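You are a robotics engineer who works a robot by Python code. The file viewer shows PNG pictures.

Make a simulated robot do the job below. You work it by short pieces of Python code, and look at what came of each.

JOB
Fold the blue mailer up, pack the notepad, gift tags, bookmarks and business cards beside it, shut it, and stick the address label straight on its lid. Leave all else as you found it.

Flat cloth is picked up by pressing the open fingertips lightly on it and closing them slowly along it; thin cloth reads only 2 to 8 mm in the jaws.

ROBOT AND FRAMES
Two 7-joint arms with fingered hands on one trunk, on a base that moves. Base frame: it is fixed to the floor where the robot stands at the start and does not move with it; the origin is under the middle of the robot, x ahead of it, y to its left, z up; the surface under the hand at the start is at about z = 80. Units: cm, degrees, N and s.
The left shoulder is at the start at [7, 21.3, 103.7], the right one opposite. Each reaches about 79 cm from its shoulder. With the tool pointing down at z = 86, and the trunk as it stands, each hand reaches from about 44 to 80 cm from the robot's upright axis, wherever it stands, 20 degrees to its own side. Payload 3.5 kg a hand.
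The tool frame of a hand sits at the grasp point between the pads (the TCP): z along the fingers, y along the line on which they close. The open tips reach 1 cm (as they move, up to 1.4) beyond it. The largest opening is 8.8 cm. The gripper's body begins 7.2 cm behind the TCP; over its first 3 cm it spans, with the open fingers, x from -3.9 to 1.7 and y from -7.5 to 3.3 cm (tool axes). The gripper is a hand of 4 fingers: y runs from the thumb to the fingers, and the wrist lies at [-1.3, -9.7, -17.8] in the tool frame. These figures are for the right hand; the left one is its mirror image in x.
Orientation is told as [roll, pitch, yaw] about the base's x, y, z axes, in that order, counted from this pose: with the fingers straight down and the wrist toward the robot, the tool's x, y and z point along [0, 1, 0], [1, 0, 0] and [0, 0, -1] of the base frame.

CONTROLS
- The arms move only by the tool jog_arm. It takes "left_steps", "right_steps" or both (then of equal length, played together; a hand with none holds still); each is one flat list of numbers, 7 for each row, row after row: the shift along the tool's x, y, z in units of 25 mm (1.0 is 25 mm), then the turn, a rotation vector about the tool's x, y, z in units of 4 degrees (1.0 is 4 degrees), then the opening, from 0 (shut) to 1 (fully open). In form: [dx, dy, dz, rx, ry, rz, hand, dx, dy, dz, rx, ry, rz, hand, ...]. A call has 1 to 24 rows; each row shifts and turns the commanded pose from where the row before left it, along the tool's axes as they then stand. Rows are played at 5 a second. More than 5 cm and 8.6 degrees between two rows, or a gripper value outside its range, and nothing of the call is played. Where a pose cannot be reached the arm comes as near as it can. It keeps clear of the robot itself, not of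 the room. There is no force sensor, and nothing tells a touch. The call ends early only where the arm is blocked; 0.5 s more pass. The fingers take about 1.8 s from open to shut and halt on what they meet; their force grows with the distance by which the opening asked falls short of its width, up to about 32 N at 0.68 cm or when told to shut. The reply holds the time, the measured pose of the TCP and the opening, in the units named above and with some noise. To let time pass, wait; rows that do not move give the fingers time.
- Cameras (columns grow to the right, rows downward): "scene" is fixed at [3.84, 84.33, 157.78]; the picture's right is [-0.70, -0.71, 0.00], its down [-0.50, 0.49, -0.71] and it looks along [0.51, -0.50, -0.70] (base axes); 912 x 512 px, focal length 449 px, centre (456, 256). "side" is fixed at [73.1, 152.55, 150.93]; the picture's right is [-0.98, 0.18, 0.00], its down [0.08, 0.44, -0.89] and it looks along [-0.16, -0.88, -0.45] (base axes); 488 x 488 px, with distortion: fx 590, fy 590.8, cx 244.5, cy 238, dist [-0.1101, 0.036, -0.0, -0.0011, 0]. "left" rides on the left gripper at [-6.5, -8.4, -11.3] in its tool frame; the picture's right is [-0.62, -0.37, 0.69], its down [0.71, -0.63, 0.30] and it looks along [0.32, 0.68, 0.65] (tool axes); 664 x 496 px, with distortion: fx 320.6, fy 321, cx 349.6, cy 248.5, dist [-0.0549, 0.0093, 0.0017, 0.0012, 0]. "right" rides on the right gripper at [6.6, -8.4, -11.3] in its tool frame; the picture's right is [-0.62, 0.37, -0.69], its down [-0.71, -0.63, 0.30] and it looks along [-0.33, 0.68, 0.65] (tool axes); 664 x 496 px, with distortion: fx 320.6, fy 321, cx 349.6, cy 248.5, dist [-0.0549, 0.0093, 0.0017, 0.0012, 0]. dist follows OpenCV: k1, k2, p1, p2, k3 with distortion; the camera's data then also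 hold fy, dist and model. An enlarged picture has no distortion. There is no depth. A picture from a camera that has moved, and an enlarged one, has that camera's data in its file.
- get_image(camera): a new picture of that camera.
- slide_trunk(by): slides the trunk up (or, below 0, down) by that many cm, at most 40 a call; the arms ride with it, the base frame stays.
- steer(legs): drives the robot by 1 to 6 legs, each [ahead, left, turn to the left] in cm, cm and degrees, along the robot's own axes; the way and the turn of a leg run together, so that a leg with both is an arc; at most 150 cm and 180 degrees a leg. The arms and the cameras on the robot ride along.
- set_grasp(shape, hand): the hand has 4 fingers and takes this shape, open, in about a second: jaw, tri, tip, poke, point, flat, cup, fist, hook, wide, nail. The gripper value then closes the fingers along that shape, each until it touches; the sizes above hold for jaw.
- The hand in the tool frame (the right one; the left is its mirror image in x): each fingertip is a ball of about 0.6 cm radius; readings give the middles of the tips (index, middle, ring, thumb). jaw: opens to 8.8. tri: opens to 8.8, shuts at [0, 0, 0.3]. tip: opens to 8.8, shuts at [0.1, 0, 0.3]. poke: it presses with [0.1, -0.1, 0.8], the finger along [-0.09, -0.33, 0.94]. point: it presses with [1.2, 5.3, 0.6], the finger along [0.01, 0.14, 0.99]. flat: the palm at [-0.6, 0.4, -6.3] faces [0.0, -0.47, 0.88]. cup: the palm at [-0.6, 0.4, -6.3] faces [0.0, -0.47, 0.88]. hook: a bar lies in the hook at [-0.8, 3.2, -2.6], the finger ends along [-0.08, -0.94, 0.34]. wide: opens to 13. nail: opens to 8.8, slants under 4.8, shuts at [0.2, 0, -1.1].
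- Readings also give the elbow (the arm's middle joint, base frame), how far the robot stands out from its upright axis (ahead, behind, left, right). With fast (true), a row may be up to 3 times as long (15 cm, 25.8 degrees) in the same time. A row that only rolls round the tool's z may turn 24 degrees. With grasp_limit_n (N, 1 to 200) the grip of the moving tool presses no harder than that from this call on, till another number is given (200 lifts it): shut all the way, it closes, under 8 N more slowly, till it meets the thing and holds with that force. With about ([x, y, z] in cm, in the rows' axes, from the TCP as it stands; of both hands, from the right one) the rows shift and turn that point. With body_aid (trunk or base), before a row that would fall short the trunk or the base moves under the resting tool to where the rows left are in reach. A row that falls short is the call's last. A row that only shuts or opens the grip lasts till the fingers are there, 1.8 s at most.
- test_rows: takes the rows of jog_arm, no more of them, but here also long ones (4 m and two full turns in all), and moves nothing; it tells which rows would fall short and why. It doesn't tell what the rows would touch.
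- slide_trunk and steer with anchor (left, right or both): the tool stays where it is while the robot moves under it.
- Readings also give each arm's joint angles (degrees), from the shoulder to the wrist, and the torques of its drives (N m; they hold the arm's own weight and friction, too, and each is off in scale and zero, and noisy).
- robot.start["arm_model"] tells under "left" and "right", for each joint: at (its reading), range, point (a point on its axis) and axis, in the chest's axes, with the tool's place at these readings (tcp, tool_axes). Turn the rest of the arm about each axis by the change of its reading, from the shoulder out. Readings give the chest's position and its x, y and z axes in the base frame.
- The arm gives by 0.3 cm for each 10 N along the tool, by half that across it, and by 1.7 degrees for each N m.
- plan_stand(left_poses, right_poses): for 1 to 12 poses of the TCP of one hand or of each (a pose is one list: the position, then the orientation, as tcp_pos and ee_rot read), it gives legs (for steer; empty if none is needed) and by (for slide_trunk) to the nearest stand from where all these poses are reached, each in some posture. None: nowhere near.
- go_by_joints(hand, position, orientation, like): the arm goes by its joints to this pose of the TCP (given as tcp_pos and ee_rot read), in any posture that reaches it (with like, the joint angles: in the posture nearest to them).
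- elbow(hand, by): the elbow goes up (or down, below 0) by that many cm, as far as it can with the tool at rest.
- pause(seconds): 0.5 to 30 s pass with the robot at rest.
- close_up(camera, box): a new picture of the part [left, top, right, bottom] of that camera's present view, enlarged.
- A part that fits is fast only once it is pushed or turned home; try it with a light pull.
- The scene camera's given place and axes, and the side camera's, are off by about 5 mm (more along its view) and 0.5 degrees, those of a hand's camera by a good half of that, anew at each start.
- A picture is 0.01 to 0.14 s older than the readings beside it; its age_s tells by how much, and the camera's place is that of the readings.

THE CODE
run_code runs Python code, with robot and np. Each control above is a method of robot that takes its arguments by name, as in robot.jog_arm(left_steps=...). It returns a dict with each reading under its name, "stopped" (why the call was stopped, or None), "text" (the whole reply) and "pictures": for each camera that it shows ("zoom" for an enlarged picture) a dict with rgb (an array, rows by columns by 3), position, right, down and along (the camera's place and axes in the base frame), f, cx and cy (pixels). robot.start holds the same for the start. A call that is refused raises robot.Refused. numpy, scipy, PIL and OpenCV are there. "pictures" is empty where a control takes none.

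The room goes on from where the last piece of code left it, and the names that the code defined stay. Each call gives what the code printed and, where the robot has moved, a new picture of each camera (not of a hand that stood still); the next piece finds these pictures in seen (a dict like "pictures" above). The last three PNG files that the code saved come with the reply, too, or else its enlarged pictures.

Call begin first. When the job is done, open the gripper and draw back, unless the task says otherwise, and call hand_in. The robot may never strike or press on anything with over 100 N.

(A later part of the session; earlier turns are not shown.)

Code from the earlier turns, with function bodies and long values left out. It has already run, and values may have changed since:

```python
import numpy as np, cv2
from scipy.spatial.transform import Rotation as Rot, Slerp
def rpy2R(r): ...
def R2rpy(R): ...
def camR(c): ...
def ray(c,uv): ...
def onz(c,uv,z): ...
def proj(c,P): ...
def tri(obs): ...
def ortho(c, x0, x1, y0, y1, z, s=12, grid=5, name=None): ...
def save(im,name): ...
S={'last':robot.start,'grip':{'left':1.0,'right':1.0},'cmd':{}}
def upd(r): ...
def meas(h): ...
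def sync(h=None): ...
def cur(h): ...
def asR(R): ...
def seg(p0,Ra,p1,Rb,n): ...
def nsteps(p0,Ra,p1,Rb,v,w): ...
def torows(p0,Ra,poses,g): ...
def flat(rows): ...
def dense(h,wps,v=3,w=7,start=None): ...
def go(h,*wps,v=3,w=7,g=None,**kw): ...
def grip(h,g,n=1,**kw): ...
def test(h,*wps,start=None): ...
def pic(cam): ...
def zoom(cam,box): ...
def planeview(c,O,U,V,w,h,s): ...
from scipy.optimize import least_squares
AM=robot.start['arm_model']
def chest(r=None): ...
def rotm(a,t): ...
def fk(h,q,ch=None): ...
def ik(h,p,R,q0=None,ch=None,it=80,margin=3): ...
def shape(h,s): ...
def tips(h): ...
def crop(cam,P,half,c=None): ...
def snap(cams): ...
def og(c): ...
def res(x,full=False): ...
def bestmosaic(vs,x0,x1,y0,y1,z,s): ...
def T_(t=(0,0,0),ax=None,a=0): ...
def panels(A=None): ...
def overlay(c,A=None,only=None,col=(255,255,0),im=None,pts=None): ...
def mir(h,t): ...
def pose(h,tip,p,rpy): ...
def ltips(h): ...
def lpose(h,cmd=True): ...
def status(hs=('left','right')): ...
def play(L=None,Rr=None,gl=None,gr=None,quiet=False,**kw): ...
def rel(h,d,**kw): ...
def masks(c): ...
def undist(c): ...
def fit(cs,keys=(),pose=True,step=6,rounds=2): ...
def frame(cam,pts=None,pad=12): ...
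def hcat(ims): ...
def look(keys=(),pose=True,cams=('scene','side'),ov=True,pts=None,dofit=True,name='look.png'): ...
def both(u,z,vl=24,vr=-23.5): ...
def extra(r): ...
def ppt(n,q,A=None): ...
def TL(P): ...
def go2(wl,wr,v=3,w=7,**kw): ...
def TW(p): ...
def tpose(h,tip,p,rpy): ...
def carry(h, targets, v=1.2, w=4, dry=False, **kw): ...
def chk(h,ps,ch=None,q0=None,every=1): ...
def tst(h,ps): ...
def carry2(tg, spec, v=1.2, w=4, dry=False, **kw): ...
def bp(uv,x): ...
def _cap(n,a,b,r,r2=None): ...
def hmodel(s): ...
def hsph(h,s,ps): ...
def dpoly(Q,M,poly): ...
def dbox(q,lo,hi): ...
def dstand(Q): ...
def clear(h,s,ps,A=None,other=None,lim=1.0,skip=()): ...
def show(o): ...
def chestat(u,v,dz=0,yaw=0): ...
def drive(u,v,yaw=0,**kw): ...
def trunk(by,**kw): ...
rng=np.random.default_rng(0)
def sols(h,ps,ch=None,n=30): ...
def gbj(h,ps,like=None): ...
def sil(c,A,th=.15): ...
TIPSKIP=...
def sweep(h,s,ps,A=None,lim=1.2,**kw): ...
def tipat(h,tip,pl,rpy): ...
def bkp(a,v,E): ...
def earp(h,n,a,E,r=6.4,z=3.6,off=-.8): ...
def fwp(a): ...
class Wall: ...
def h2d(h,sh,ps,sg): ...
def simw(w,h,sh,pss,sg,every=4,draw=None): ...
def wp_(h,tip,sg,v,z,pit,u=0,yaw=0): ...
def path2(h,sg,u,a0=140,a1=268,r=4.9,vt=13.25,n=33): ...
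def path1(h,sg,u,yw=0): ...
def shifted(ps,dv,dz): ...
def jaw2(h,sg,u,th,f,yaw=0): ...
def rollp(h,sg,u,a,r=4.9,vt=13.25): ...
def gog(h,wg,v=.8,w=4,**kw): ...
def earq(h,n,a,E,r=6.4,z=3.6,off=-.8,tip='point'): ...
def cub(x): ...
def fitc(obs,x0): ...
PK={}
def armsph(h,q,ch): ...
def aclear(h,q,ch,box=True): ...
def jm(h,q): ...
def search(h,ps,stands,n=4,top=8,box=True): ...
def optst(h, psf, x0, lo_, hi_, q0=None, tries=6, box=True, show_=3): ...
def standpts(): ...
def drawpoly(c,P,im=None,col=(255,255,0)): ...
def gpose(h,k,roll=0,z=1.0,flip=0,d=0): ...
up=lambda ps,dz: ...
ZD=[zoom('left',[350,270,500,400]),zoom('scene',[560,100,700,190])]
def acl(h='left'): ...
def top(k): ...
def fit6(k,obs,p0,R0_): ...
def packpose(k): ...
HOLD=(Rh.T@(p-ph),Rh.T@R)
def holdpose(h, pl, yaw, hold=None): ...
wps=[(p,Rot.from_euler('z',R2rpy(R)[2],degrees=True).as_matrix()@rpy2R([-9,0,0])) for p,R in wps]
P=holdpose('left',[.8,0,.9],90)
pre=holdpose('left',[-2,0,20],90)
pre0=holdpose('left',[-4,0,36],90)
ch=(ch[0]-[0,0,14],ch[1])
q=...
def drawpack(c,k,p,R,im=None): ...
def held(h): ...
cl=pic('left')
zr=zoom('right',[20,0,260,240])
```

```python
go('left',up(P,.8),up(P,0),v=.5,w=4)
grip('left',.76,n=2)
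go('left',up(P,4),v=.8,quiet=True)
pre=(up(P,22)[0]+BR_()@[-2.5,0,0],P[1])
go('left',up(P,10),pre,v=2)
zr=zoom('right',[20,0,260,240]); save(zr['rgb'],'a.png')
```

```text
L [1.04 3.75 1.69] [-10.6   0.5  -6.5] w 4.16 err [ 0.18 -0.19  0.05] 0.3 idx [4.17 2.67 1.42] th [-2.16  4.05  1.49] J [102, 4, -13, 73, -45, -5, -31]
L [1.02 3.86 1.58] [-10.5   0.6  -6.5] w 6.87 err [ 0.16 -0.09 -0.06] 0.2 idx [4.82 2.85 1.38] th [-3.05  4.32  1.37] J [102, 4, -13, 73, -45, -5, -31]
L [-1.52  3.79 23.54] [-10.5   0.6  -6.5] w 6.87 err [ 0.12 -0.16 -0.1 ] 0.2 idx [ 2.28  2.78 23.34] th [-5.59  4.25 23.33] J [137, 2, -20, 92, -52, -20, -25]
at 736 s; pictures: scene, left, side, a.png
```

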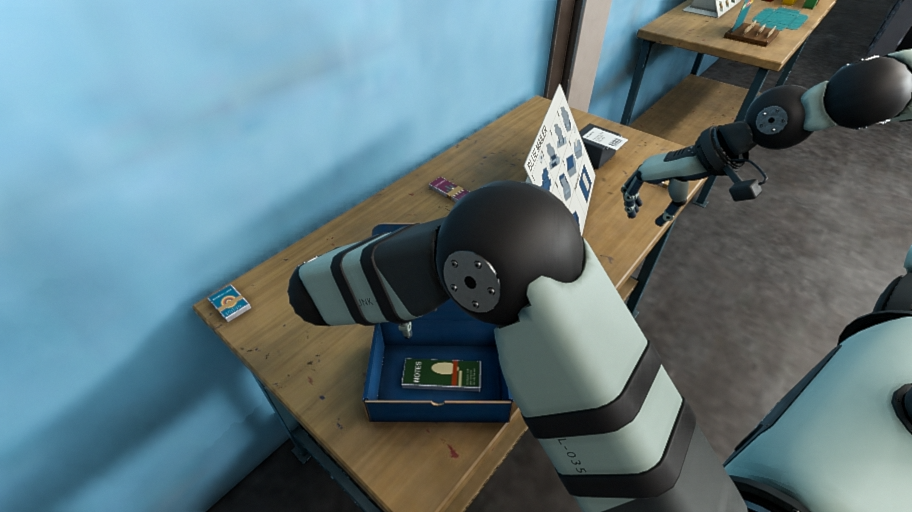

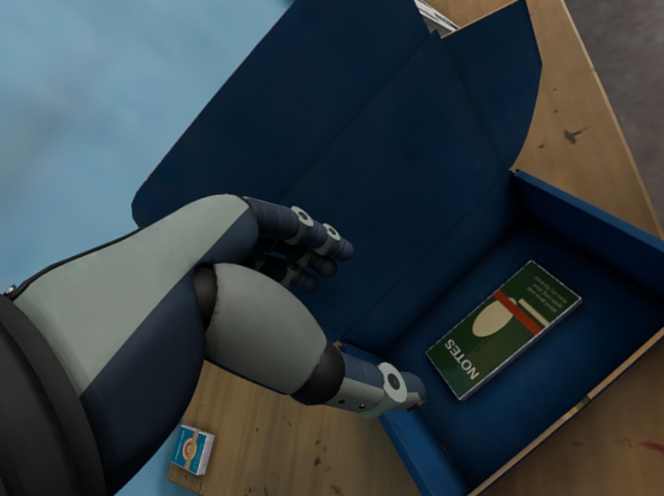

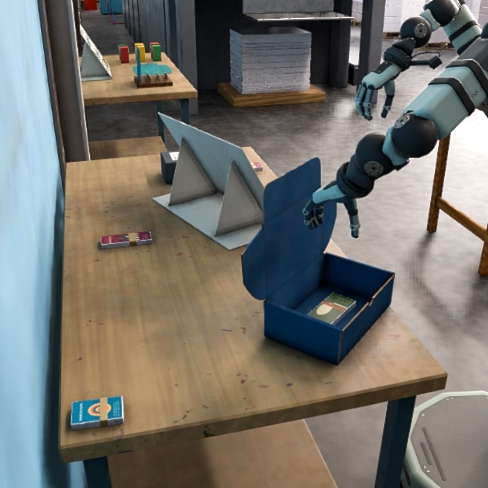

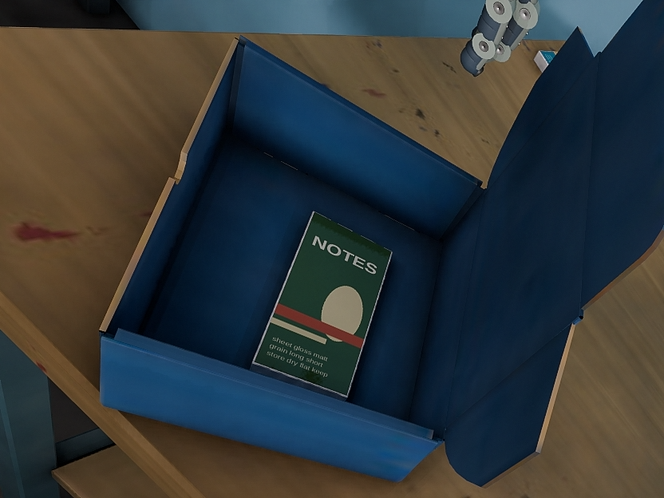

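```python
cl=pic('left'); print([Lc(onz(cl,uv,81.5)).round(2) for uv in [(427,353),(459,399),(582,299),(532,261)]])
go('left',(cur('left')[0]+[0,0,13]+BR_()@[-3,0,0],WR([-5,0,0])),v=2.5,w=5,g=.9,quiet=True)
drive(-56,-60,-45); acl()
G=gpose('left','tags',-5,d=-.5,z=.8); print(TL(cur('left')[0]),TL(G[0]))
ps=dense('left',[up(G,14),G]); tst('left',ps); sweep('left',.9,ps,lim=8,skip=TIPSKIP)
q=chk('left',ps); print(aclear('left',q,chest()))
```

```text
[array([3.85, 6.81, 1.5 ]), array([-1.65,  7.15,  1.5 ]), array([-2.41, -7.54,  1.5 ]), array([ 3.27, -7.72,  1.5 ])]
drive None  [-56.06 -59.91] -44.9
arm [157, -2, -24, 98, -52, -29, -16] {} chest z 118.82
[ -5.81 -82.31  36.66] [ -9.14 -86.46   1.07]
left every row is in reach
left clear: mid1/table:3.5 ring1/table:3.7 idx1/table:3.8 th1/table:4.3 palm/table:6.7
left worst 0 min [106.  -5. -24.  88. -51. -25. -39.] max [154.  -2. -15. 103. -43.   8. -19.]
{'stand': (16.5, 'j6'), 'wall': (52.9, 'j5'), 'table': (14.2, 'j6'), 'disp': (11.6, 'j6'), 'box': (42.1, 'up')}
at 743 s; pictures: scene, right, left, side
```

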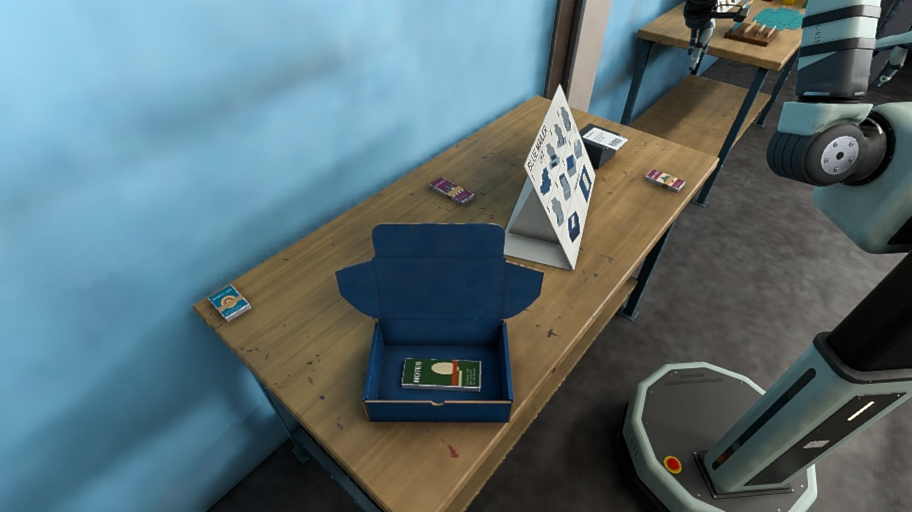

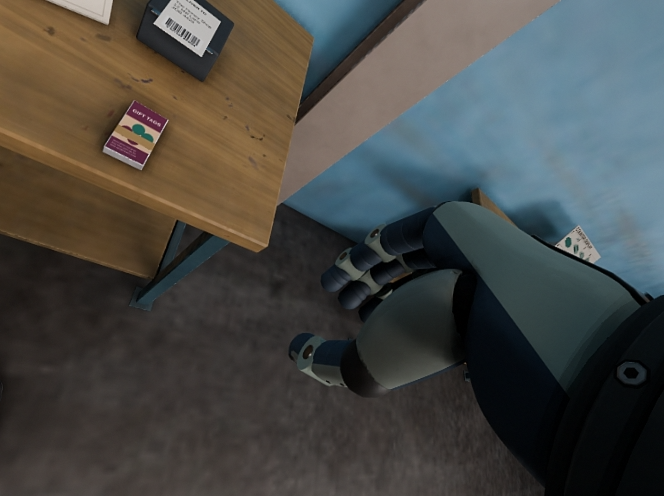

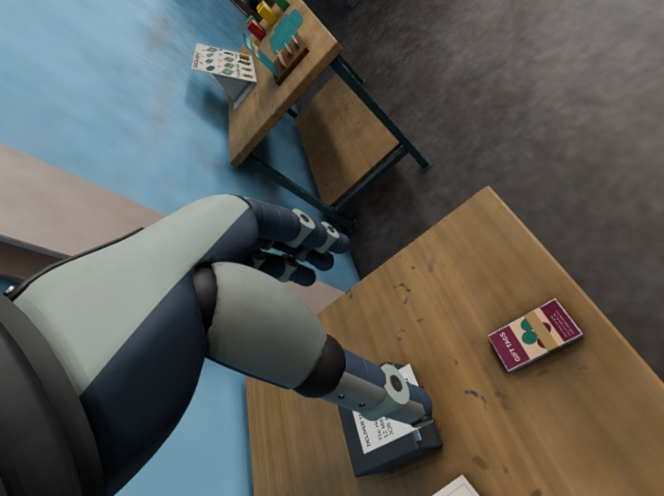

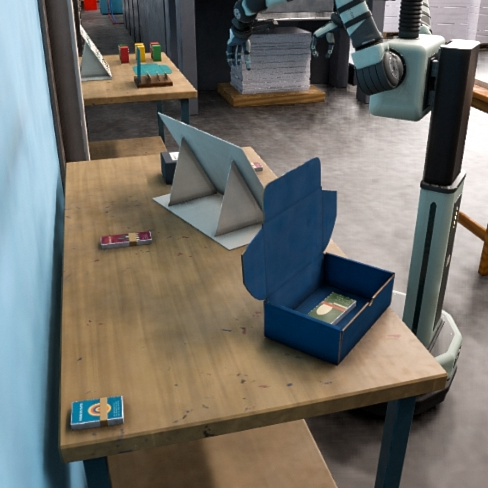

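```python
ZD.append(zoom('right',[120,0,260,105]))
go('left',up(G,10),v=2.5,w=5); acl()
cl=pic('left'); zr=zoom('right',[60,60,220,200]); save(hcat([drawpoly(cl,top('tags')),drawpoly(zr,top('tags'))]),'a.png')
```

```text
L [ 65.62 -65.31  11.07] [ -5.1   0.  -41.2] w 7.89 err [ 0.07 -0.08  0.  ] 0.1 idx [ 68.6  -68.62  10.88] th [ 61.99 -62.18  10.89] J [123, -4, -16, 99, -45, 1, -37]
arm [123, -4, -16, 99, -45, 1, -37] {} chest z 118.95
at 745 s; pictures: scene, left, side, a.png
```

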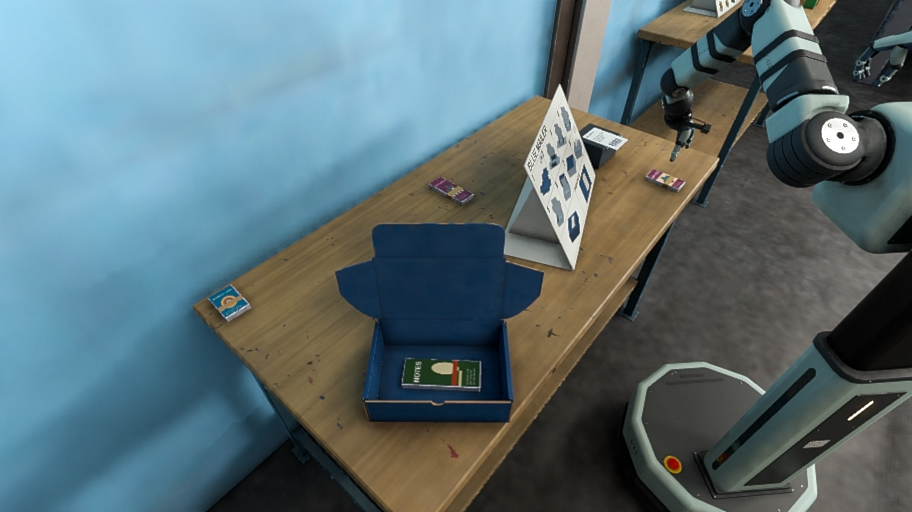

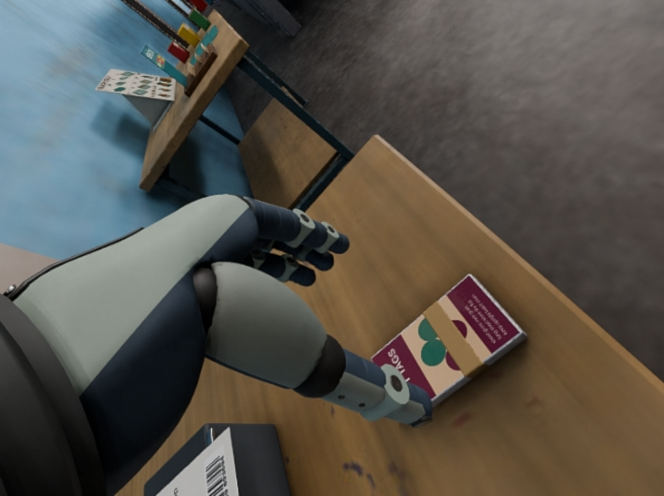

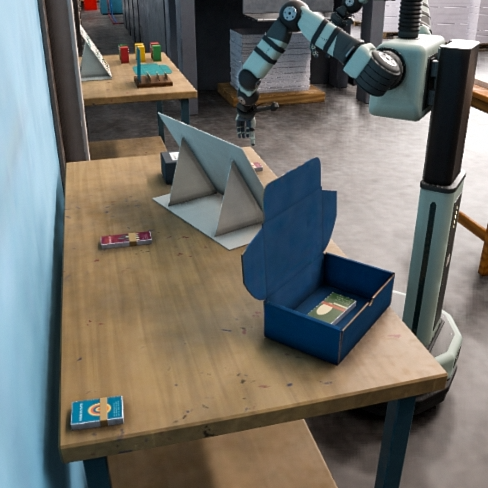

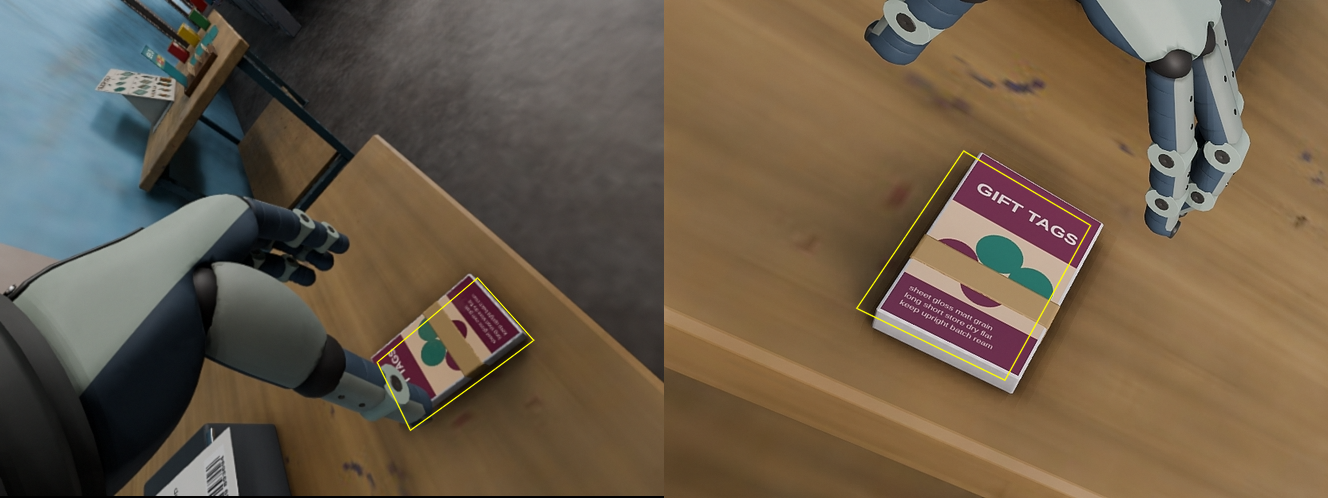

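```python
o=np.array([664,0])
PK['tags']=fitc([(zr,(1,1,1),(980,153)-o),(zr,(1,-1,1),(1103,224)-o),(zr,(-1,-1,1),(1016,378)-o),(zr,(-1,1,1),(876,312)-o),(zr,(-1,-1,0),(1012,394)-o),(zr,(-1,1,0),(873,328)-o),(cl,(-1,-1,1),(469,274)),(cl,(-1,1,1),(525,334)),(cl,(1,-1,1),(372,359))],PK['tags'])
def pick(h,k,G):
    global HOLD
    go(h,up(G,4),quiet=True,v=1.5); go(h,up(G,1.2),G,quiet=True,v=.7); print(TL(tips(h)))
    grip(h,0,quiet=True); grip(h,0,n=2,quiet=True); print(TL(tips(h)))
    p,R=packpose(k); ph,Rh=meas(h); HOLD=(Rh.T@(p-ph),Rh.T@R)
    go(h,up(G,4),v=.6)
G=gpose('left','tags',-5,d=-.3,z=.72)
pick('left','tags',G)
cl=pic('left'); zr=zoom('right',[60,60,220,200]); save(hcat([drawpack(c,'tags',*held('left')) for c in (cl,zr)]),'a.png')
```

```text
[ -8.27 -86.94  -0.66   9.93   5.2    1.3 ] rms 0.241
[[ -9.15 -91.5    0.87]
 [ -7.78 -91.68   0.68]
 [ -6.27 -91.62   0.77]
 [ -8.58 -82.3    0.88]]
[[ -9.04 -89.95   0.8 ]
 [ -7.79 -89.95   0.73]
 [ -6.15 -89.85   0.86]
 [ -8.76 -84.23   0.82]]
L [ 66.33 -65.21   5.  ] [ -5.2   0.1 -40.7] w 3.65 err [0.17 0.02 0.01] 0.2 idx [ 68.21 -67.42   4.71] th [ 63.98 -63.34   4.72] J [113, -3, -15, 92, -44, 5, -37]
at 754 s; pictures: scene, left, side, a.png
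```

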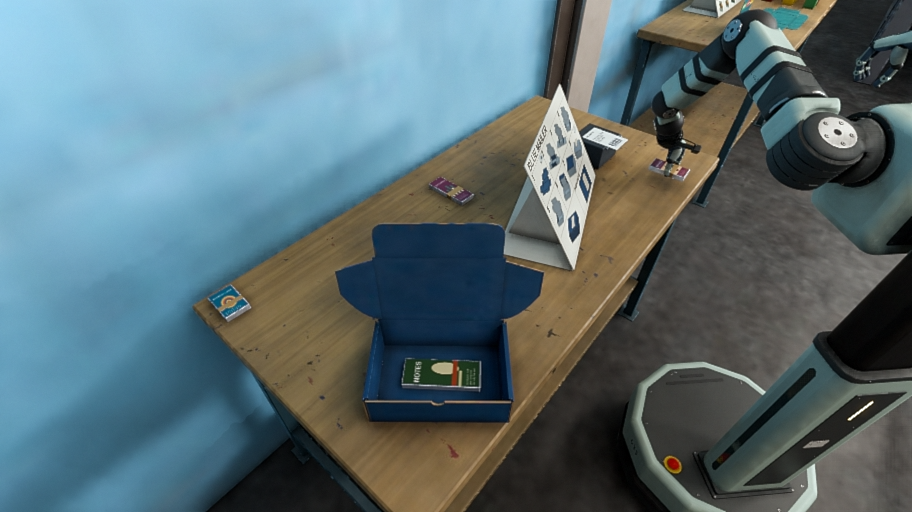

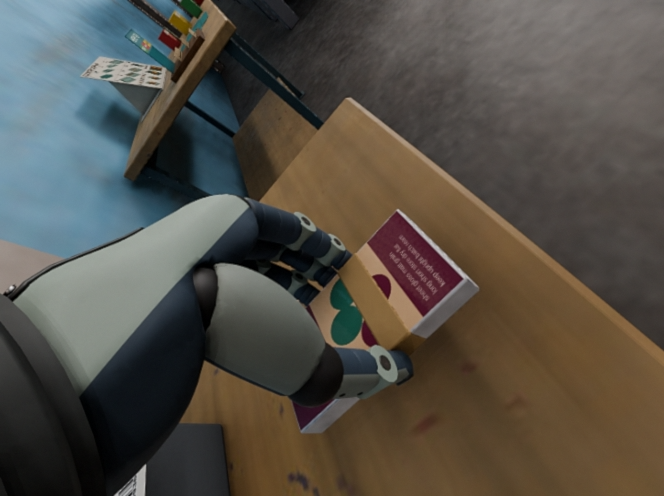

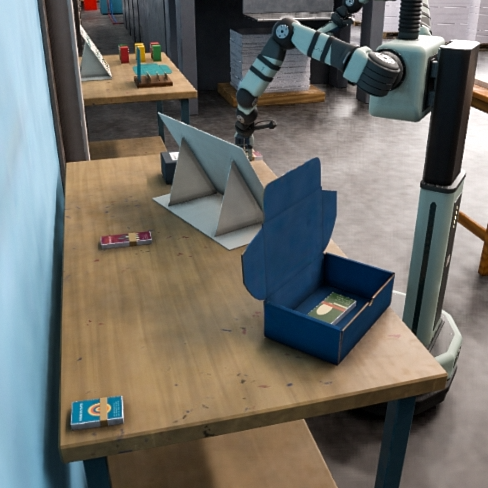

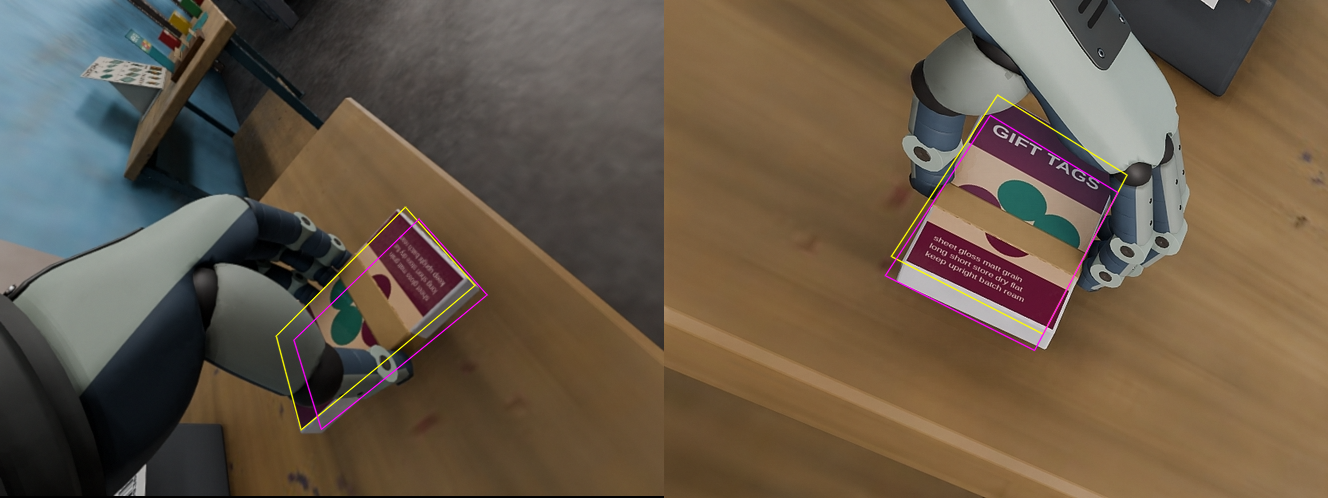

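```python
go('left',up(G,36),quiet=True,v=2.5)
drive(-56,4.5,-12.5)
def tobox(k,zb,uv=(.77,-.3),yaw=88):
    P=holdpose('left',[uv[0],uv[1],zb+PK[k][5]/2],yaw)
    pre=(up(P,20)[0]+BR_()@[-2.5,0,0],P[1]); pre0=(np.r_[(P[0]+BR_()@[-4.5,0,0])[:2],116.5],P[1])
    print(Lc(cur('left')[0]),Lc(P[0]),R2rpy(BR_().T@P[1]))
    ps=dense('left',[pre0,pre,up(P,10),P]); sweep('left',.7,ps,lim=2.5,skip=TIPSKIP); tst('left',ps)
    go('left',pre0,pre,quiet=True,v=2.5,w=4); go('left',up(P,10),up(P,2.5),v=1.5,w=4)
    cl=pic('left'); zr=zoom('right',[20,0,260,240]); save(hcat([drawpack(c,k,*held('left')) for c in (cl,zr)]),'a.png')
    return P
P=tobox('tags',1.5)
```

```text
drive None  [-55.88   4.77] -11.9
[-0.72  0.92 37.11] [ 0.92 -0.59  2.58] [-5.1   0.   -1.99]
left clear: mid1/lid:2.0 mid2/lid:2.0 mid2/Bk:2.0 mid1/Bk:2.0 mid3/Bk:2.3 ring1/Bk:2.4 ring2/Bk:2.4 mid3/lid:2.5 ring1/lid:2.5
left every row is in reach
L [ 0.96 -0.39  4.92] [-5.   0.1 -2.1] w 3.6 err [ 0.04  0.2  -0.16] 0.2 idx [ 3.72 -0.88  4.64] th [-2.03 -0.22  4.76] J [114, -7, -13, 94, -39, 10, -29]
at 767 s; pictures: scene, right, left, side, a.png
```

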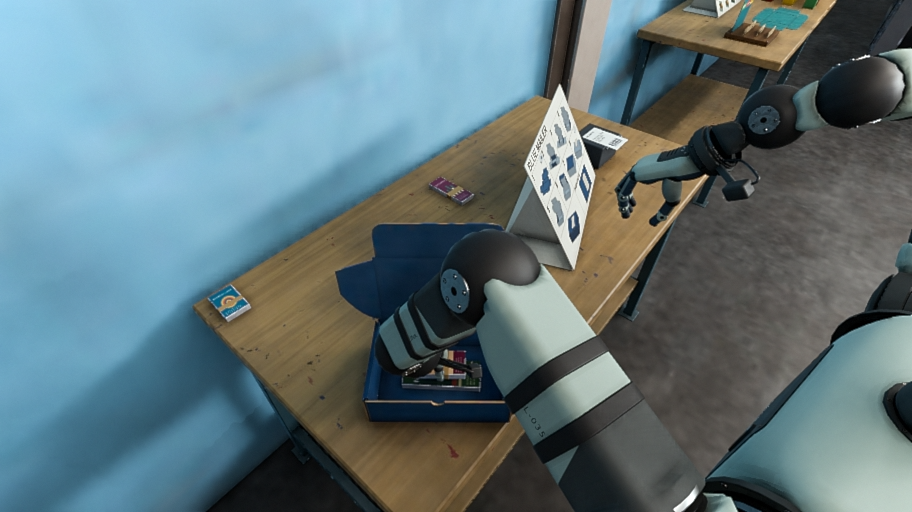

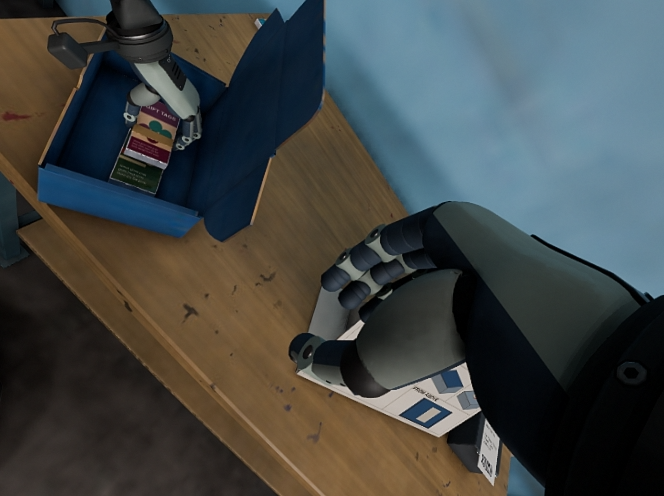

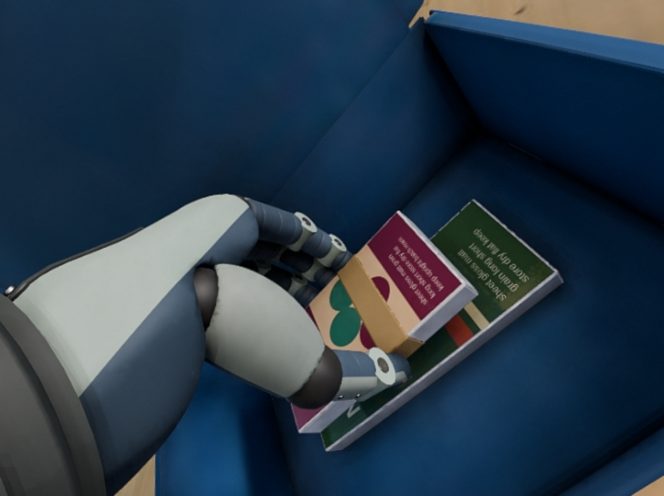

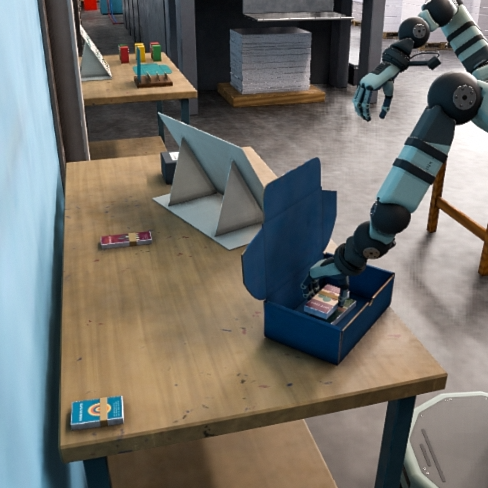

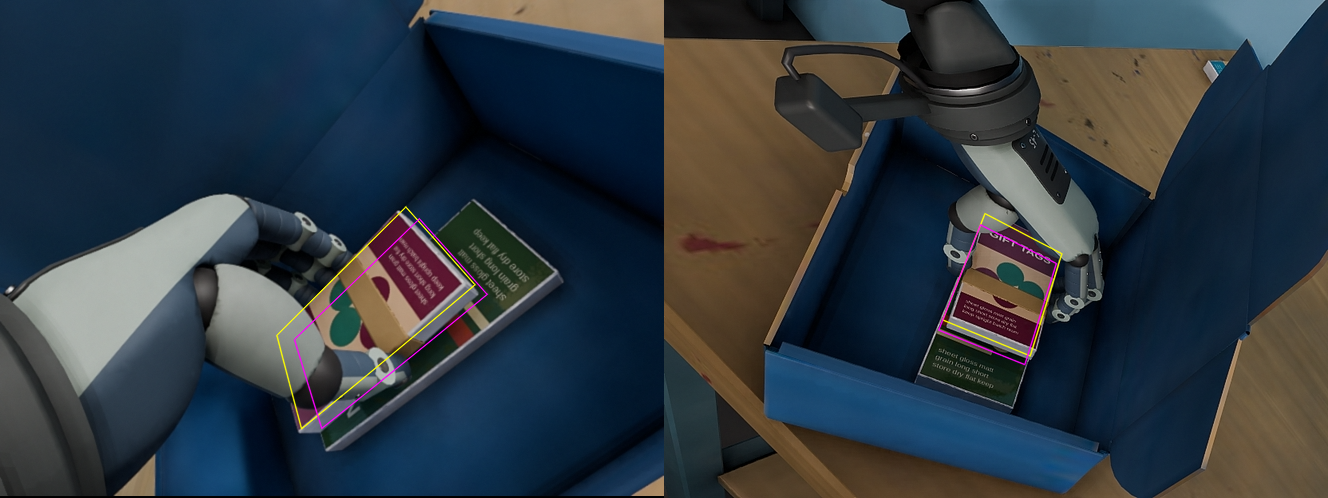

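```python
def setdown(P,g=.72):
    go('left',up(P,.8),up(P,0.03),v=.5,w=4)
    grip('left',g,n=2,quiet=True)
    go('left',up(P,4),v=.8,quiet=True)
    go('left',up(P,10),(up(P,20)[0]+BR_()@[-2.5,0,0],P[1]),v=2,quiet=True)
    cl=pic('left'); zr=zoom('right',[20,0,260,240]); save(hcat([cl['rgb'],zr['rgb']]),'a.png')
    go('left',(np.r_[(P[0]+BR_()@[-5.5,0,0])[:2],117],P[1]),v=2.5,g=.9)
setdown(P)
def optst(h,psf,x0,lo_,hi_,q0=None,tries=6,box=True,show_=3,want=9):
    lo,hi=np.array(AM[h]['range']).T; res_=[]; PN=[(M,p) for k,(M,p) in panels().items() if k in('lid','tuck','fL','fR')]
    def res(z):
        q=z[:7]; x=z[7:]; ch=chestat(x[0],x[1],x[3],x[2]); p,R=psf(x[4]); pp,RR,pts,ax=fk(h,q,ch)
        n,Q,r=armsph(h,q,ch); T=TL(Q)
        ds=[(dstand(Q)-r).min(),(53-T[:,0]-r).min(),(dbox(T,[8,-95,0],[27,-78,11])-r).min(),(dbox(T,[-16.2,-110.5,-4],[53,28.6,0])-r).min(),min((dpoly(Lc(Q),M,p_)-r).min() for M,p_ in PN)]
        m=np.minimum(q-lo,hi-q); m[3]*=.6
        return np.r_[10*(p-pp),200*Rot.from_matrix(R@RR.T).as_rotvec(),np.maximum(want-np.array(ds),0),.2*np.maximum(25-m,0),.02*x[4]]
    for k in range(tries):
        q=np.clip(np.array([120,60,10,60,10,0,0.])+rng.normal(size=7)*[25,15,35,10,20,20,30],lo+5,hi-5) if q0 is None else np.array(q0,float)
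        x=np.clip(np.array(x0,float)+rng.normal(size=5)*[2,8,15,4,5],np.array(lo_)+1e-3,np.array(hi_)-1e-3)
        o=least_squares(res,np.r_[q,x],bounds=(np.r_[lo,lo_],np.r_[hi,hi_]),x_scale=[5]*7+[2,2,5,2,5],max_nfev=60,diff_step=1e-4)
        res_.append((o.cost,o.x))
    res_.sort(key=lambda a:a[0])
    for c,z in res_[:show_]:
        x=z[7:]; print(h,round(c,1),'x',x.round(1),'q',z[:7].round().astype(int).tolist(),{a:b for a,b in aclear(h,z[:7],chestat(x[0],x[1],x[3],x[2]),box).items() if b[0]<14})
    return res_[0][1]
print(R2rpy(gpose('left','book',-5)[1]))
optst('left',lambda r:gpose('left','book',r,d=-.8),[-41,-20,-70,10,0],[-60,-100,-100,-5,-8],[-40.5,0,100,23,5],tries=3)
```

```text
L [ 0.99 -0.38  2.72] [-4.9 -0.2 -2.2] w 3.6 err [0.07 0.21 0.11] 0.4 idx [ 3.74 -0.87  2.45] th [-2.09 -0.31  2.54] J [110, -7, -13, 91, -38, 12, -30]
L [-4.65 -0.35 36.98] [-5.   0.1 -2.1] w 7.86 err [-0.06  0.24 -0.02] 0.2 idx [-0.11 -1.07 36.78] th [-9.19 -0.17 36.83] J [162, -6, -20, 105, -50, -27, -16]
[ -5.     0.   -86.54]
left 2.3 x [-40.5 -22.1 -72.4  12.7   5. ] q [86, 76, 42, 43, 1, -45, -98] {'stand': (7.0, 'up'), 'wall': (13.1, 'j6'), 'box': (8.5, 'up')}
left 2.3 x [-40.5 -22.1 -72.4  12.7   5. ] q [86, 76, 42, 43, 1, -45, -98] {'stand': (7.0, 'up'), 'wall': (13.1, 'j6'), 'box': (8.5, 'up')}
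left 2.3 x [-40.5 -22.1 -72.4  12.7   5. ] q [86, 76, 42, 43, 1, -45, -98] {'stand': (7.0, 'up'), 'wall': (13.1, 'j6'), 'box': (8.5, 'up')}
at 776 s; pictures: scene, left, side, a.png
```

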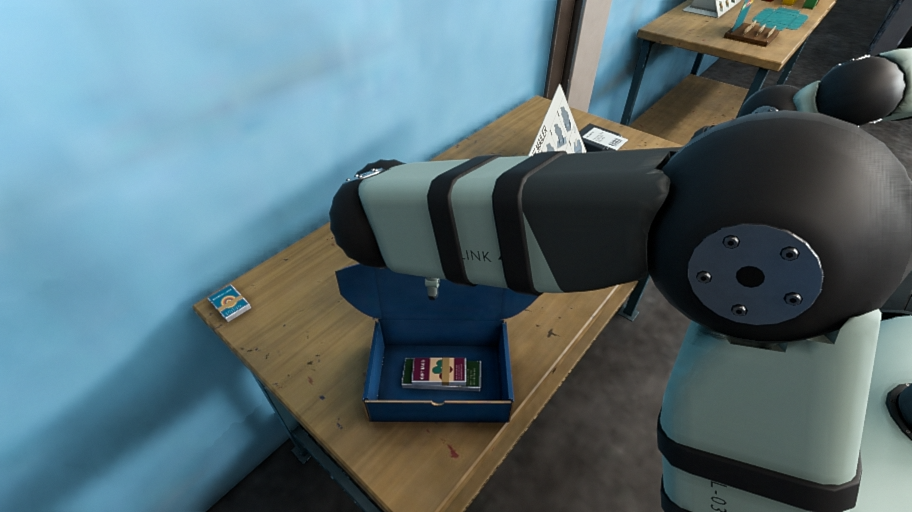

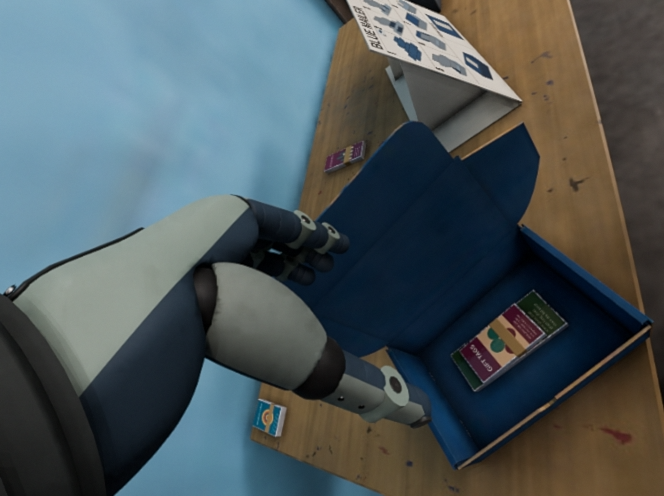

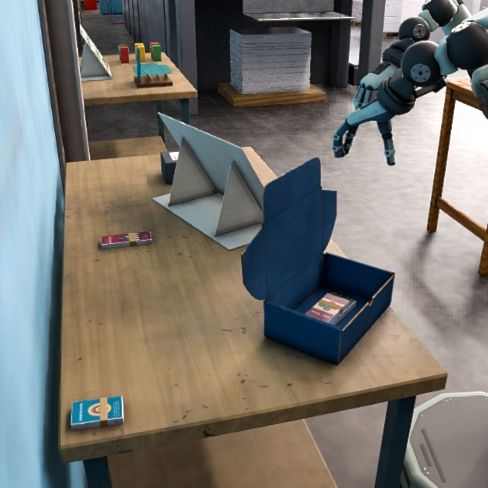

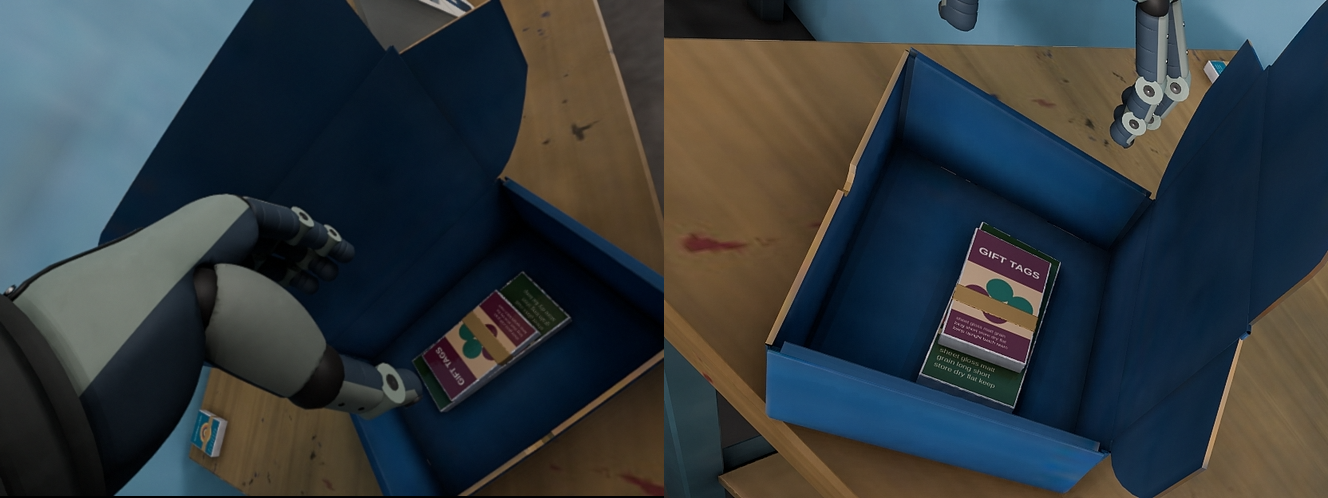

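```python
drive(-56,-22,-72); drive(-40.5,-22,-72); acl(); print(TL(cur('left')[0]),R2rpy(cur('left')[1]))
G=gpose('left','book',2,d=-.8,z=.72)
q=np.array([86,76,42,43,1,-45,-98.])
for dz in (0,3,6,10,15,20,25,30,35):
    q,e=ik('left',*up(G,dz),q); o=aclear('left',q,chest()); print(dz,q.round(),e,o['stand'],o['box'],o['wall'])
qh=q; q0=np.array(S['last']['left_joint angles'])
for t in np.linspace(0,1,7):
    qq=q0+(qh-q0)*t; p,R,_,_=fk('left',qq); o=aclear('left',qq,chest()); print(TL(p),R2rpy(R).round(),o['stand'],o['box'],o['wall'])
```

```text
drive None  [-56.06 -21.97] -72.2
drive None  [-40.52 -22.16] -72.2
arm [162, -6, -20, 105, -50, -27, -16] {} chest z 118.98
[-11.22 -64.2   36.87] [  -5.     0.1 -107.3]
0 [ 61.  68.  60.  24. -10. -55. -88.] 0.02 (3.2, 'elb') (9.9, 'up') (12.2, 'j6')
3 [ 80.  73.  42.  35.  -8. -52. -88.] 0.01 (7.0, 'elb') (9.9, 'up') (12.1, 'j6')
6 [100.  75.  26.  43.  -2. -51. -92.] 0.01 (9.6, 'up') (10.1, 'up') (12.1, 'j6')
10 [123.  76.  11.  48.   9. -51. -99.] 0.0 (12.0, 'up') (10.5, 'up') (12.1, 'j6')
15 [ 142.   74.    0.   50.   21.  -52. -104.] 0.0 (14.1, 'up') (11.1, 'up') (12.1, 'j6')
20 [ 152.   70.   -5.   50.   28.  -55. -107.] 0.04 (15.6, 'up') (11.9, 'up') (12.2, 'j6')
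25 [ 156.   66.   -7.   48.   32.  -60. -106.] 0.02 (16.9, 'up') (12.7, 'up') (12.2, 'j6')
30 [ 156.   61.   -8.   43.   33.  -67. -105.] 0.02 (17.7, 'up') (13.6, 'up') (12.2, 'j6')
35 [ 152.   56.   -9.   35.   31.  -76. -102.] 0.03 (18.1, 'up') (14.3, 'up') (12.2, 'j6')
[-11.12 -63.95  37.07] [  -5.   -0. -107.] (23.3, 'up') (16.1, 'up') (51.1, 'j5')
[ -1.54 -66.11  39.6 ] [   6.    1. -108.] (23.3, 'up') (16.1, 'up') (46.2, 'j5')
[  8.51 -65.76  41.83] [  13.    2. -105.] (23.3, 'up') (16.1, 'up') (39.6, 'j6')
[ 18.16 -62.51  42.85] [  16.    4. -101.] (22.8, 'up') (16.1, 'up') (31.6, 'j6')
[ 26.35 -56.73  42.11] [ 14.   5. -96.] (21.7, 'up') (16.1, 'up') (23.7, 'j6')
[ 32.23 -49.31  39.64] [  9.   4. -92.] (20.0, 'up') (15.5, 'up') (16.9, 'j6')
[ 35.49 -41.32  35.96] [  2.   0. -87.] (18.1, 'up') (14.3, 'up') (12.2, 'j6')
at 782 s; pictures: scene, right, left, side
```

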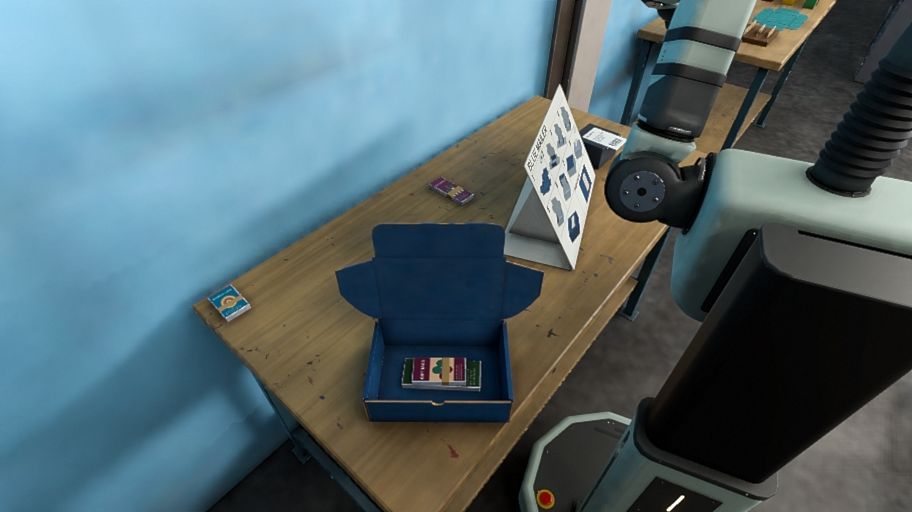

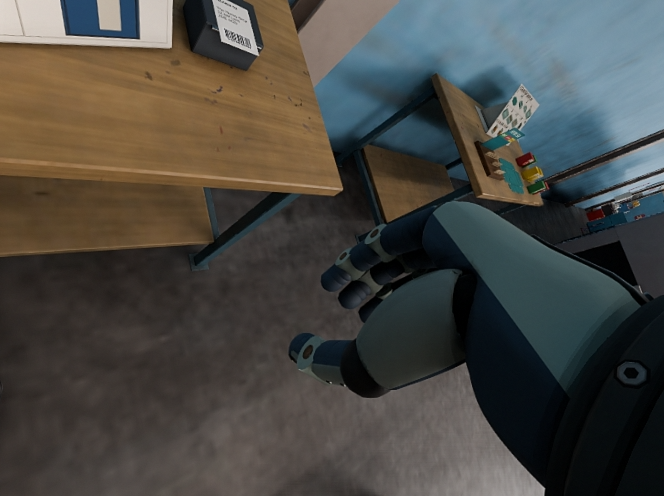

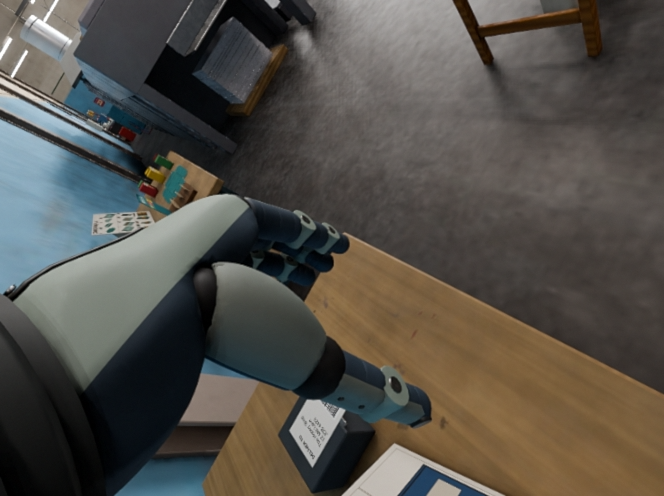

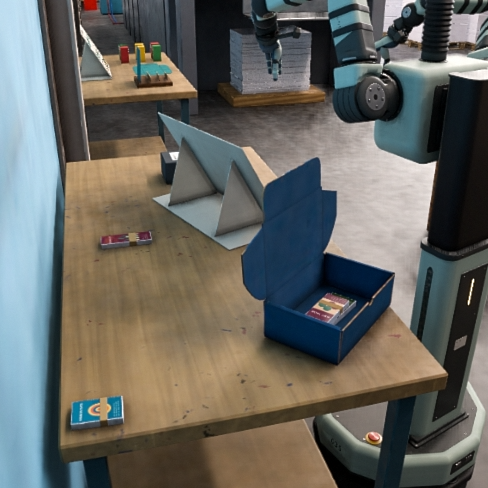

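```python
G=gpose('left','book',2,d=-1.2,z=.72)
ps=dense('left',[up(G,35),up(G,10)]); tst('left',ps); sweep('left',.9,ps,lim=6,skip=TIPSKIP)
go('left',up(G,35),v=3,w=5,quiet=True); acl()
go('left',up(G,20),v=2.5,quiet=True); acl()
trunk(-4); 
go('left',up(G,8),v=2,quiet=True); acl()
cl=pic('left'); save(drawpoly(cl,top('book')),'a.png')
q,e=ik('left',*G); print(q.round(),e,aclear('left',q,chest()))
```

```text
left every row is in reach
left clear: 
arm [154, 60, -28, 33, -38, -77, -44] {'wall': (12.2, 'j6'), 'box': (13.2, 'up')} chest z 118.93
arm [141, 63, -37, 46, -46, -52, -48] {'wall': (12.5, 'j6'), 'box': (12.7, 'up')} chest z 119.0
trunk None  114.86
arm [122, 68, -20, 44, -42, -46, -55] {'stand': (8.6, 'up'), 'wall': (12.4, 'j6'), 'box': (9.6, 'up')} chest z 115.0
[ 89.  71.  18.  36. -31. -47. -67.] 0.04 {'stand': (4.8, 'up'), 'wall': (12.6, 'j6'), 'table': (14.3, 'j6'), 'disp': (43.3, 'j6'), 'box': (8.8, 'up')}
at 791 s; pictures: scene, right, left, side, a.png
```

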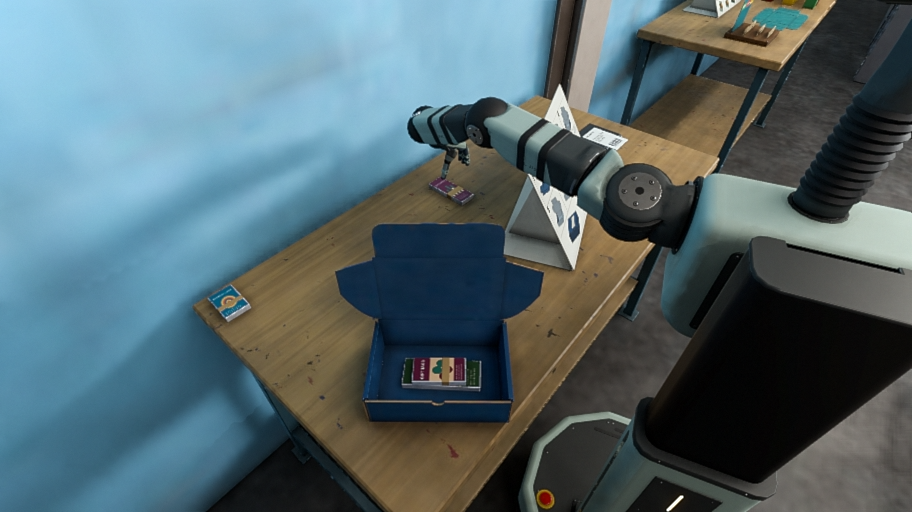

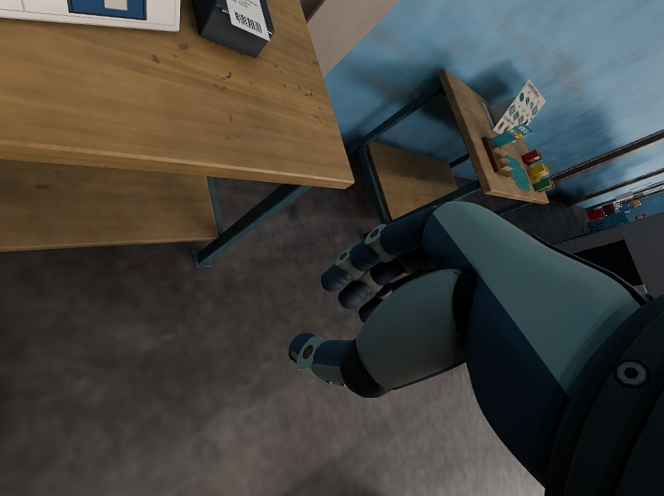

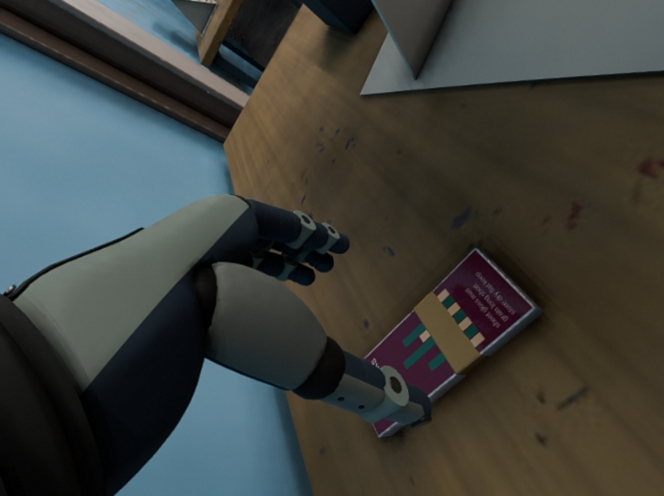

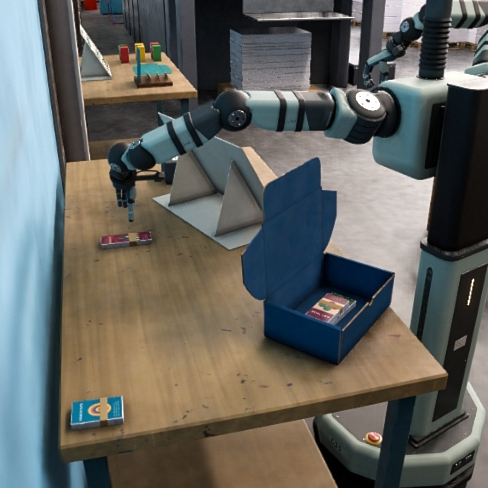

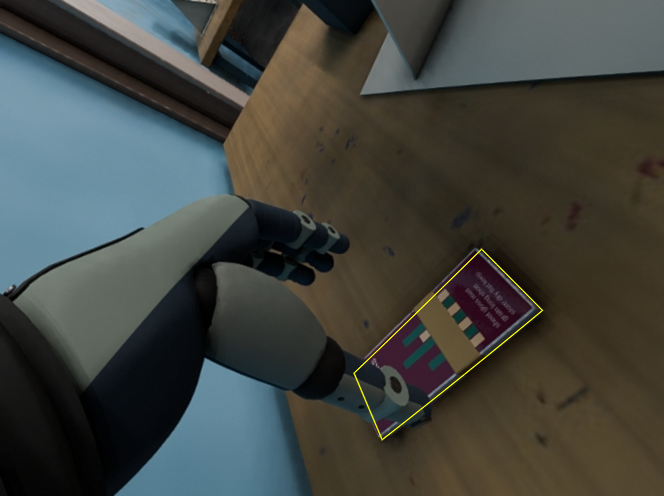

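```python
PK['book'][:2]+=[.25,-.1]
G=gpose('left','book',1,d=-1.2,z=.72)
go('left',up(G,4),quiet=True,v=1.2); o=acl()
assert o['stand'][0]>5
go('left',up(G,1.5),quiet=True,v=.8); o=acl()
assert o['stand'][0]>3.5
go('left',G,quiet=True,v=.6); acl(); print(TL(tips('left')))
grip('left',0,quiet=True); grip('left',0,n=2,quiet=True); print(TL(tips('left')))
p,R=packpose('book'); ph,Rh=meas('left'); HOLD=(Rh.T@(p-ph),Rh.T@R)
go('left',up(G,4),v=.6); acl()
cl=pic('left'); z=zoom('side',[80,170,180,270]); save(hcat([drawpack(c,'book',*held('left')) for c in (cl,z)]),'a.png')
```

```text
arm [104, 71, 3, 38, -34, -50, -63] {'stand': (6.4, 'up'), 'wall': (11.9, 'j6'), 'box': (9.0, 'up')} chest z 115.0
arm [90, 72, 20, 35, -29, -51, -69] {'stand': (5.1, 'up'), 'wall': (11.8, 'j6'), 'box': (8.8, 'up')} chest z 114.99
arm [82, 72, 30, 33, -26, -52, -72] {'stand': (4.4, 'up'), 'wall': (12.0, 'j6'), 'table': (14.3, 'j6'), 'box': (8.6, 'up')} chest z 114.96
[[ 34.7  -45.98   0.64]
 [ 36.31 -46.04   0.79]
 [ 37.54 -46.18   1.02]
 [ 35.56 -36.98   0.85]]
[[ 34.83 -44.27   0.71]
 [ 36.27 -44.38   0.77]
 [ 37.54 -44.46   1.19]
 [ 35.49 -38.23   0.76]]
L [59.69 -2.22  4.78] [  1.3  -0.1 -41.7] w 3.4 err [-0.14 -0.05 -0.19] 0.4 idx [61.33 -4.09  4.47] th [57.38 -0.45  4.55] J [104, 71, 3, 38, -34, -50, -63]
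arm [104, 71, 3, 38, -34, -50, -63] {'stand': (6.5, 'up'), 'wall': (12.0, 'j6'), 'box': (8.8, 'up')} chest z 114.95
at 798 s; pictures: scene, left, side, a.png
```

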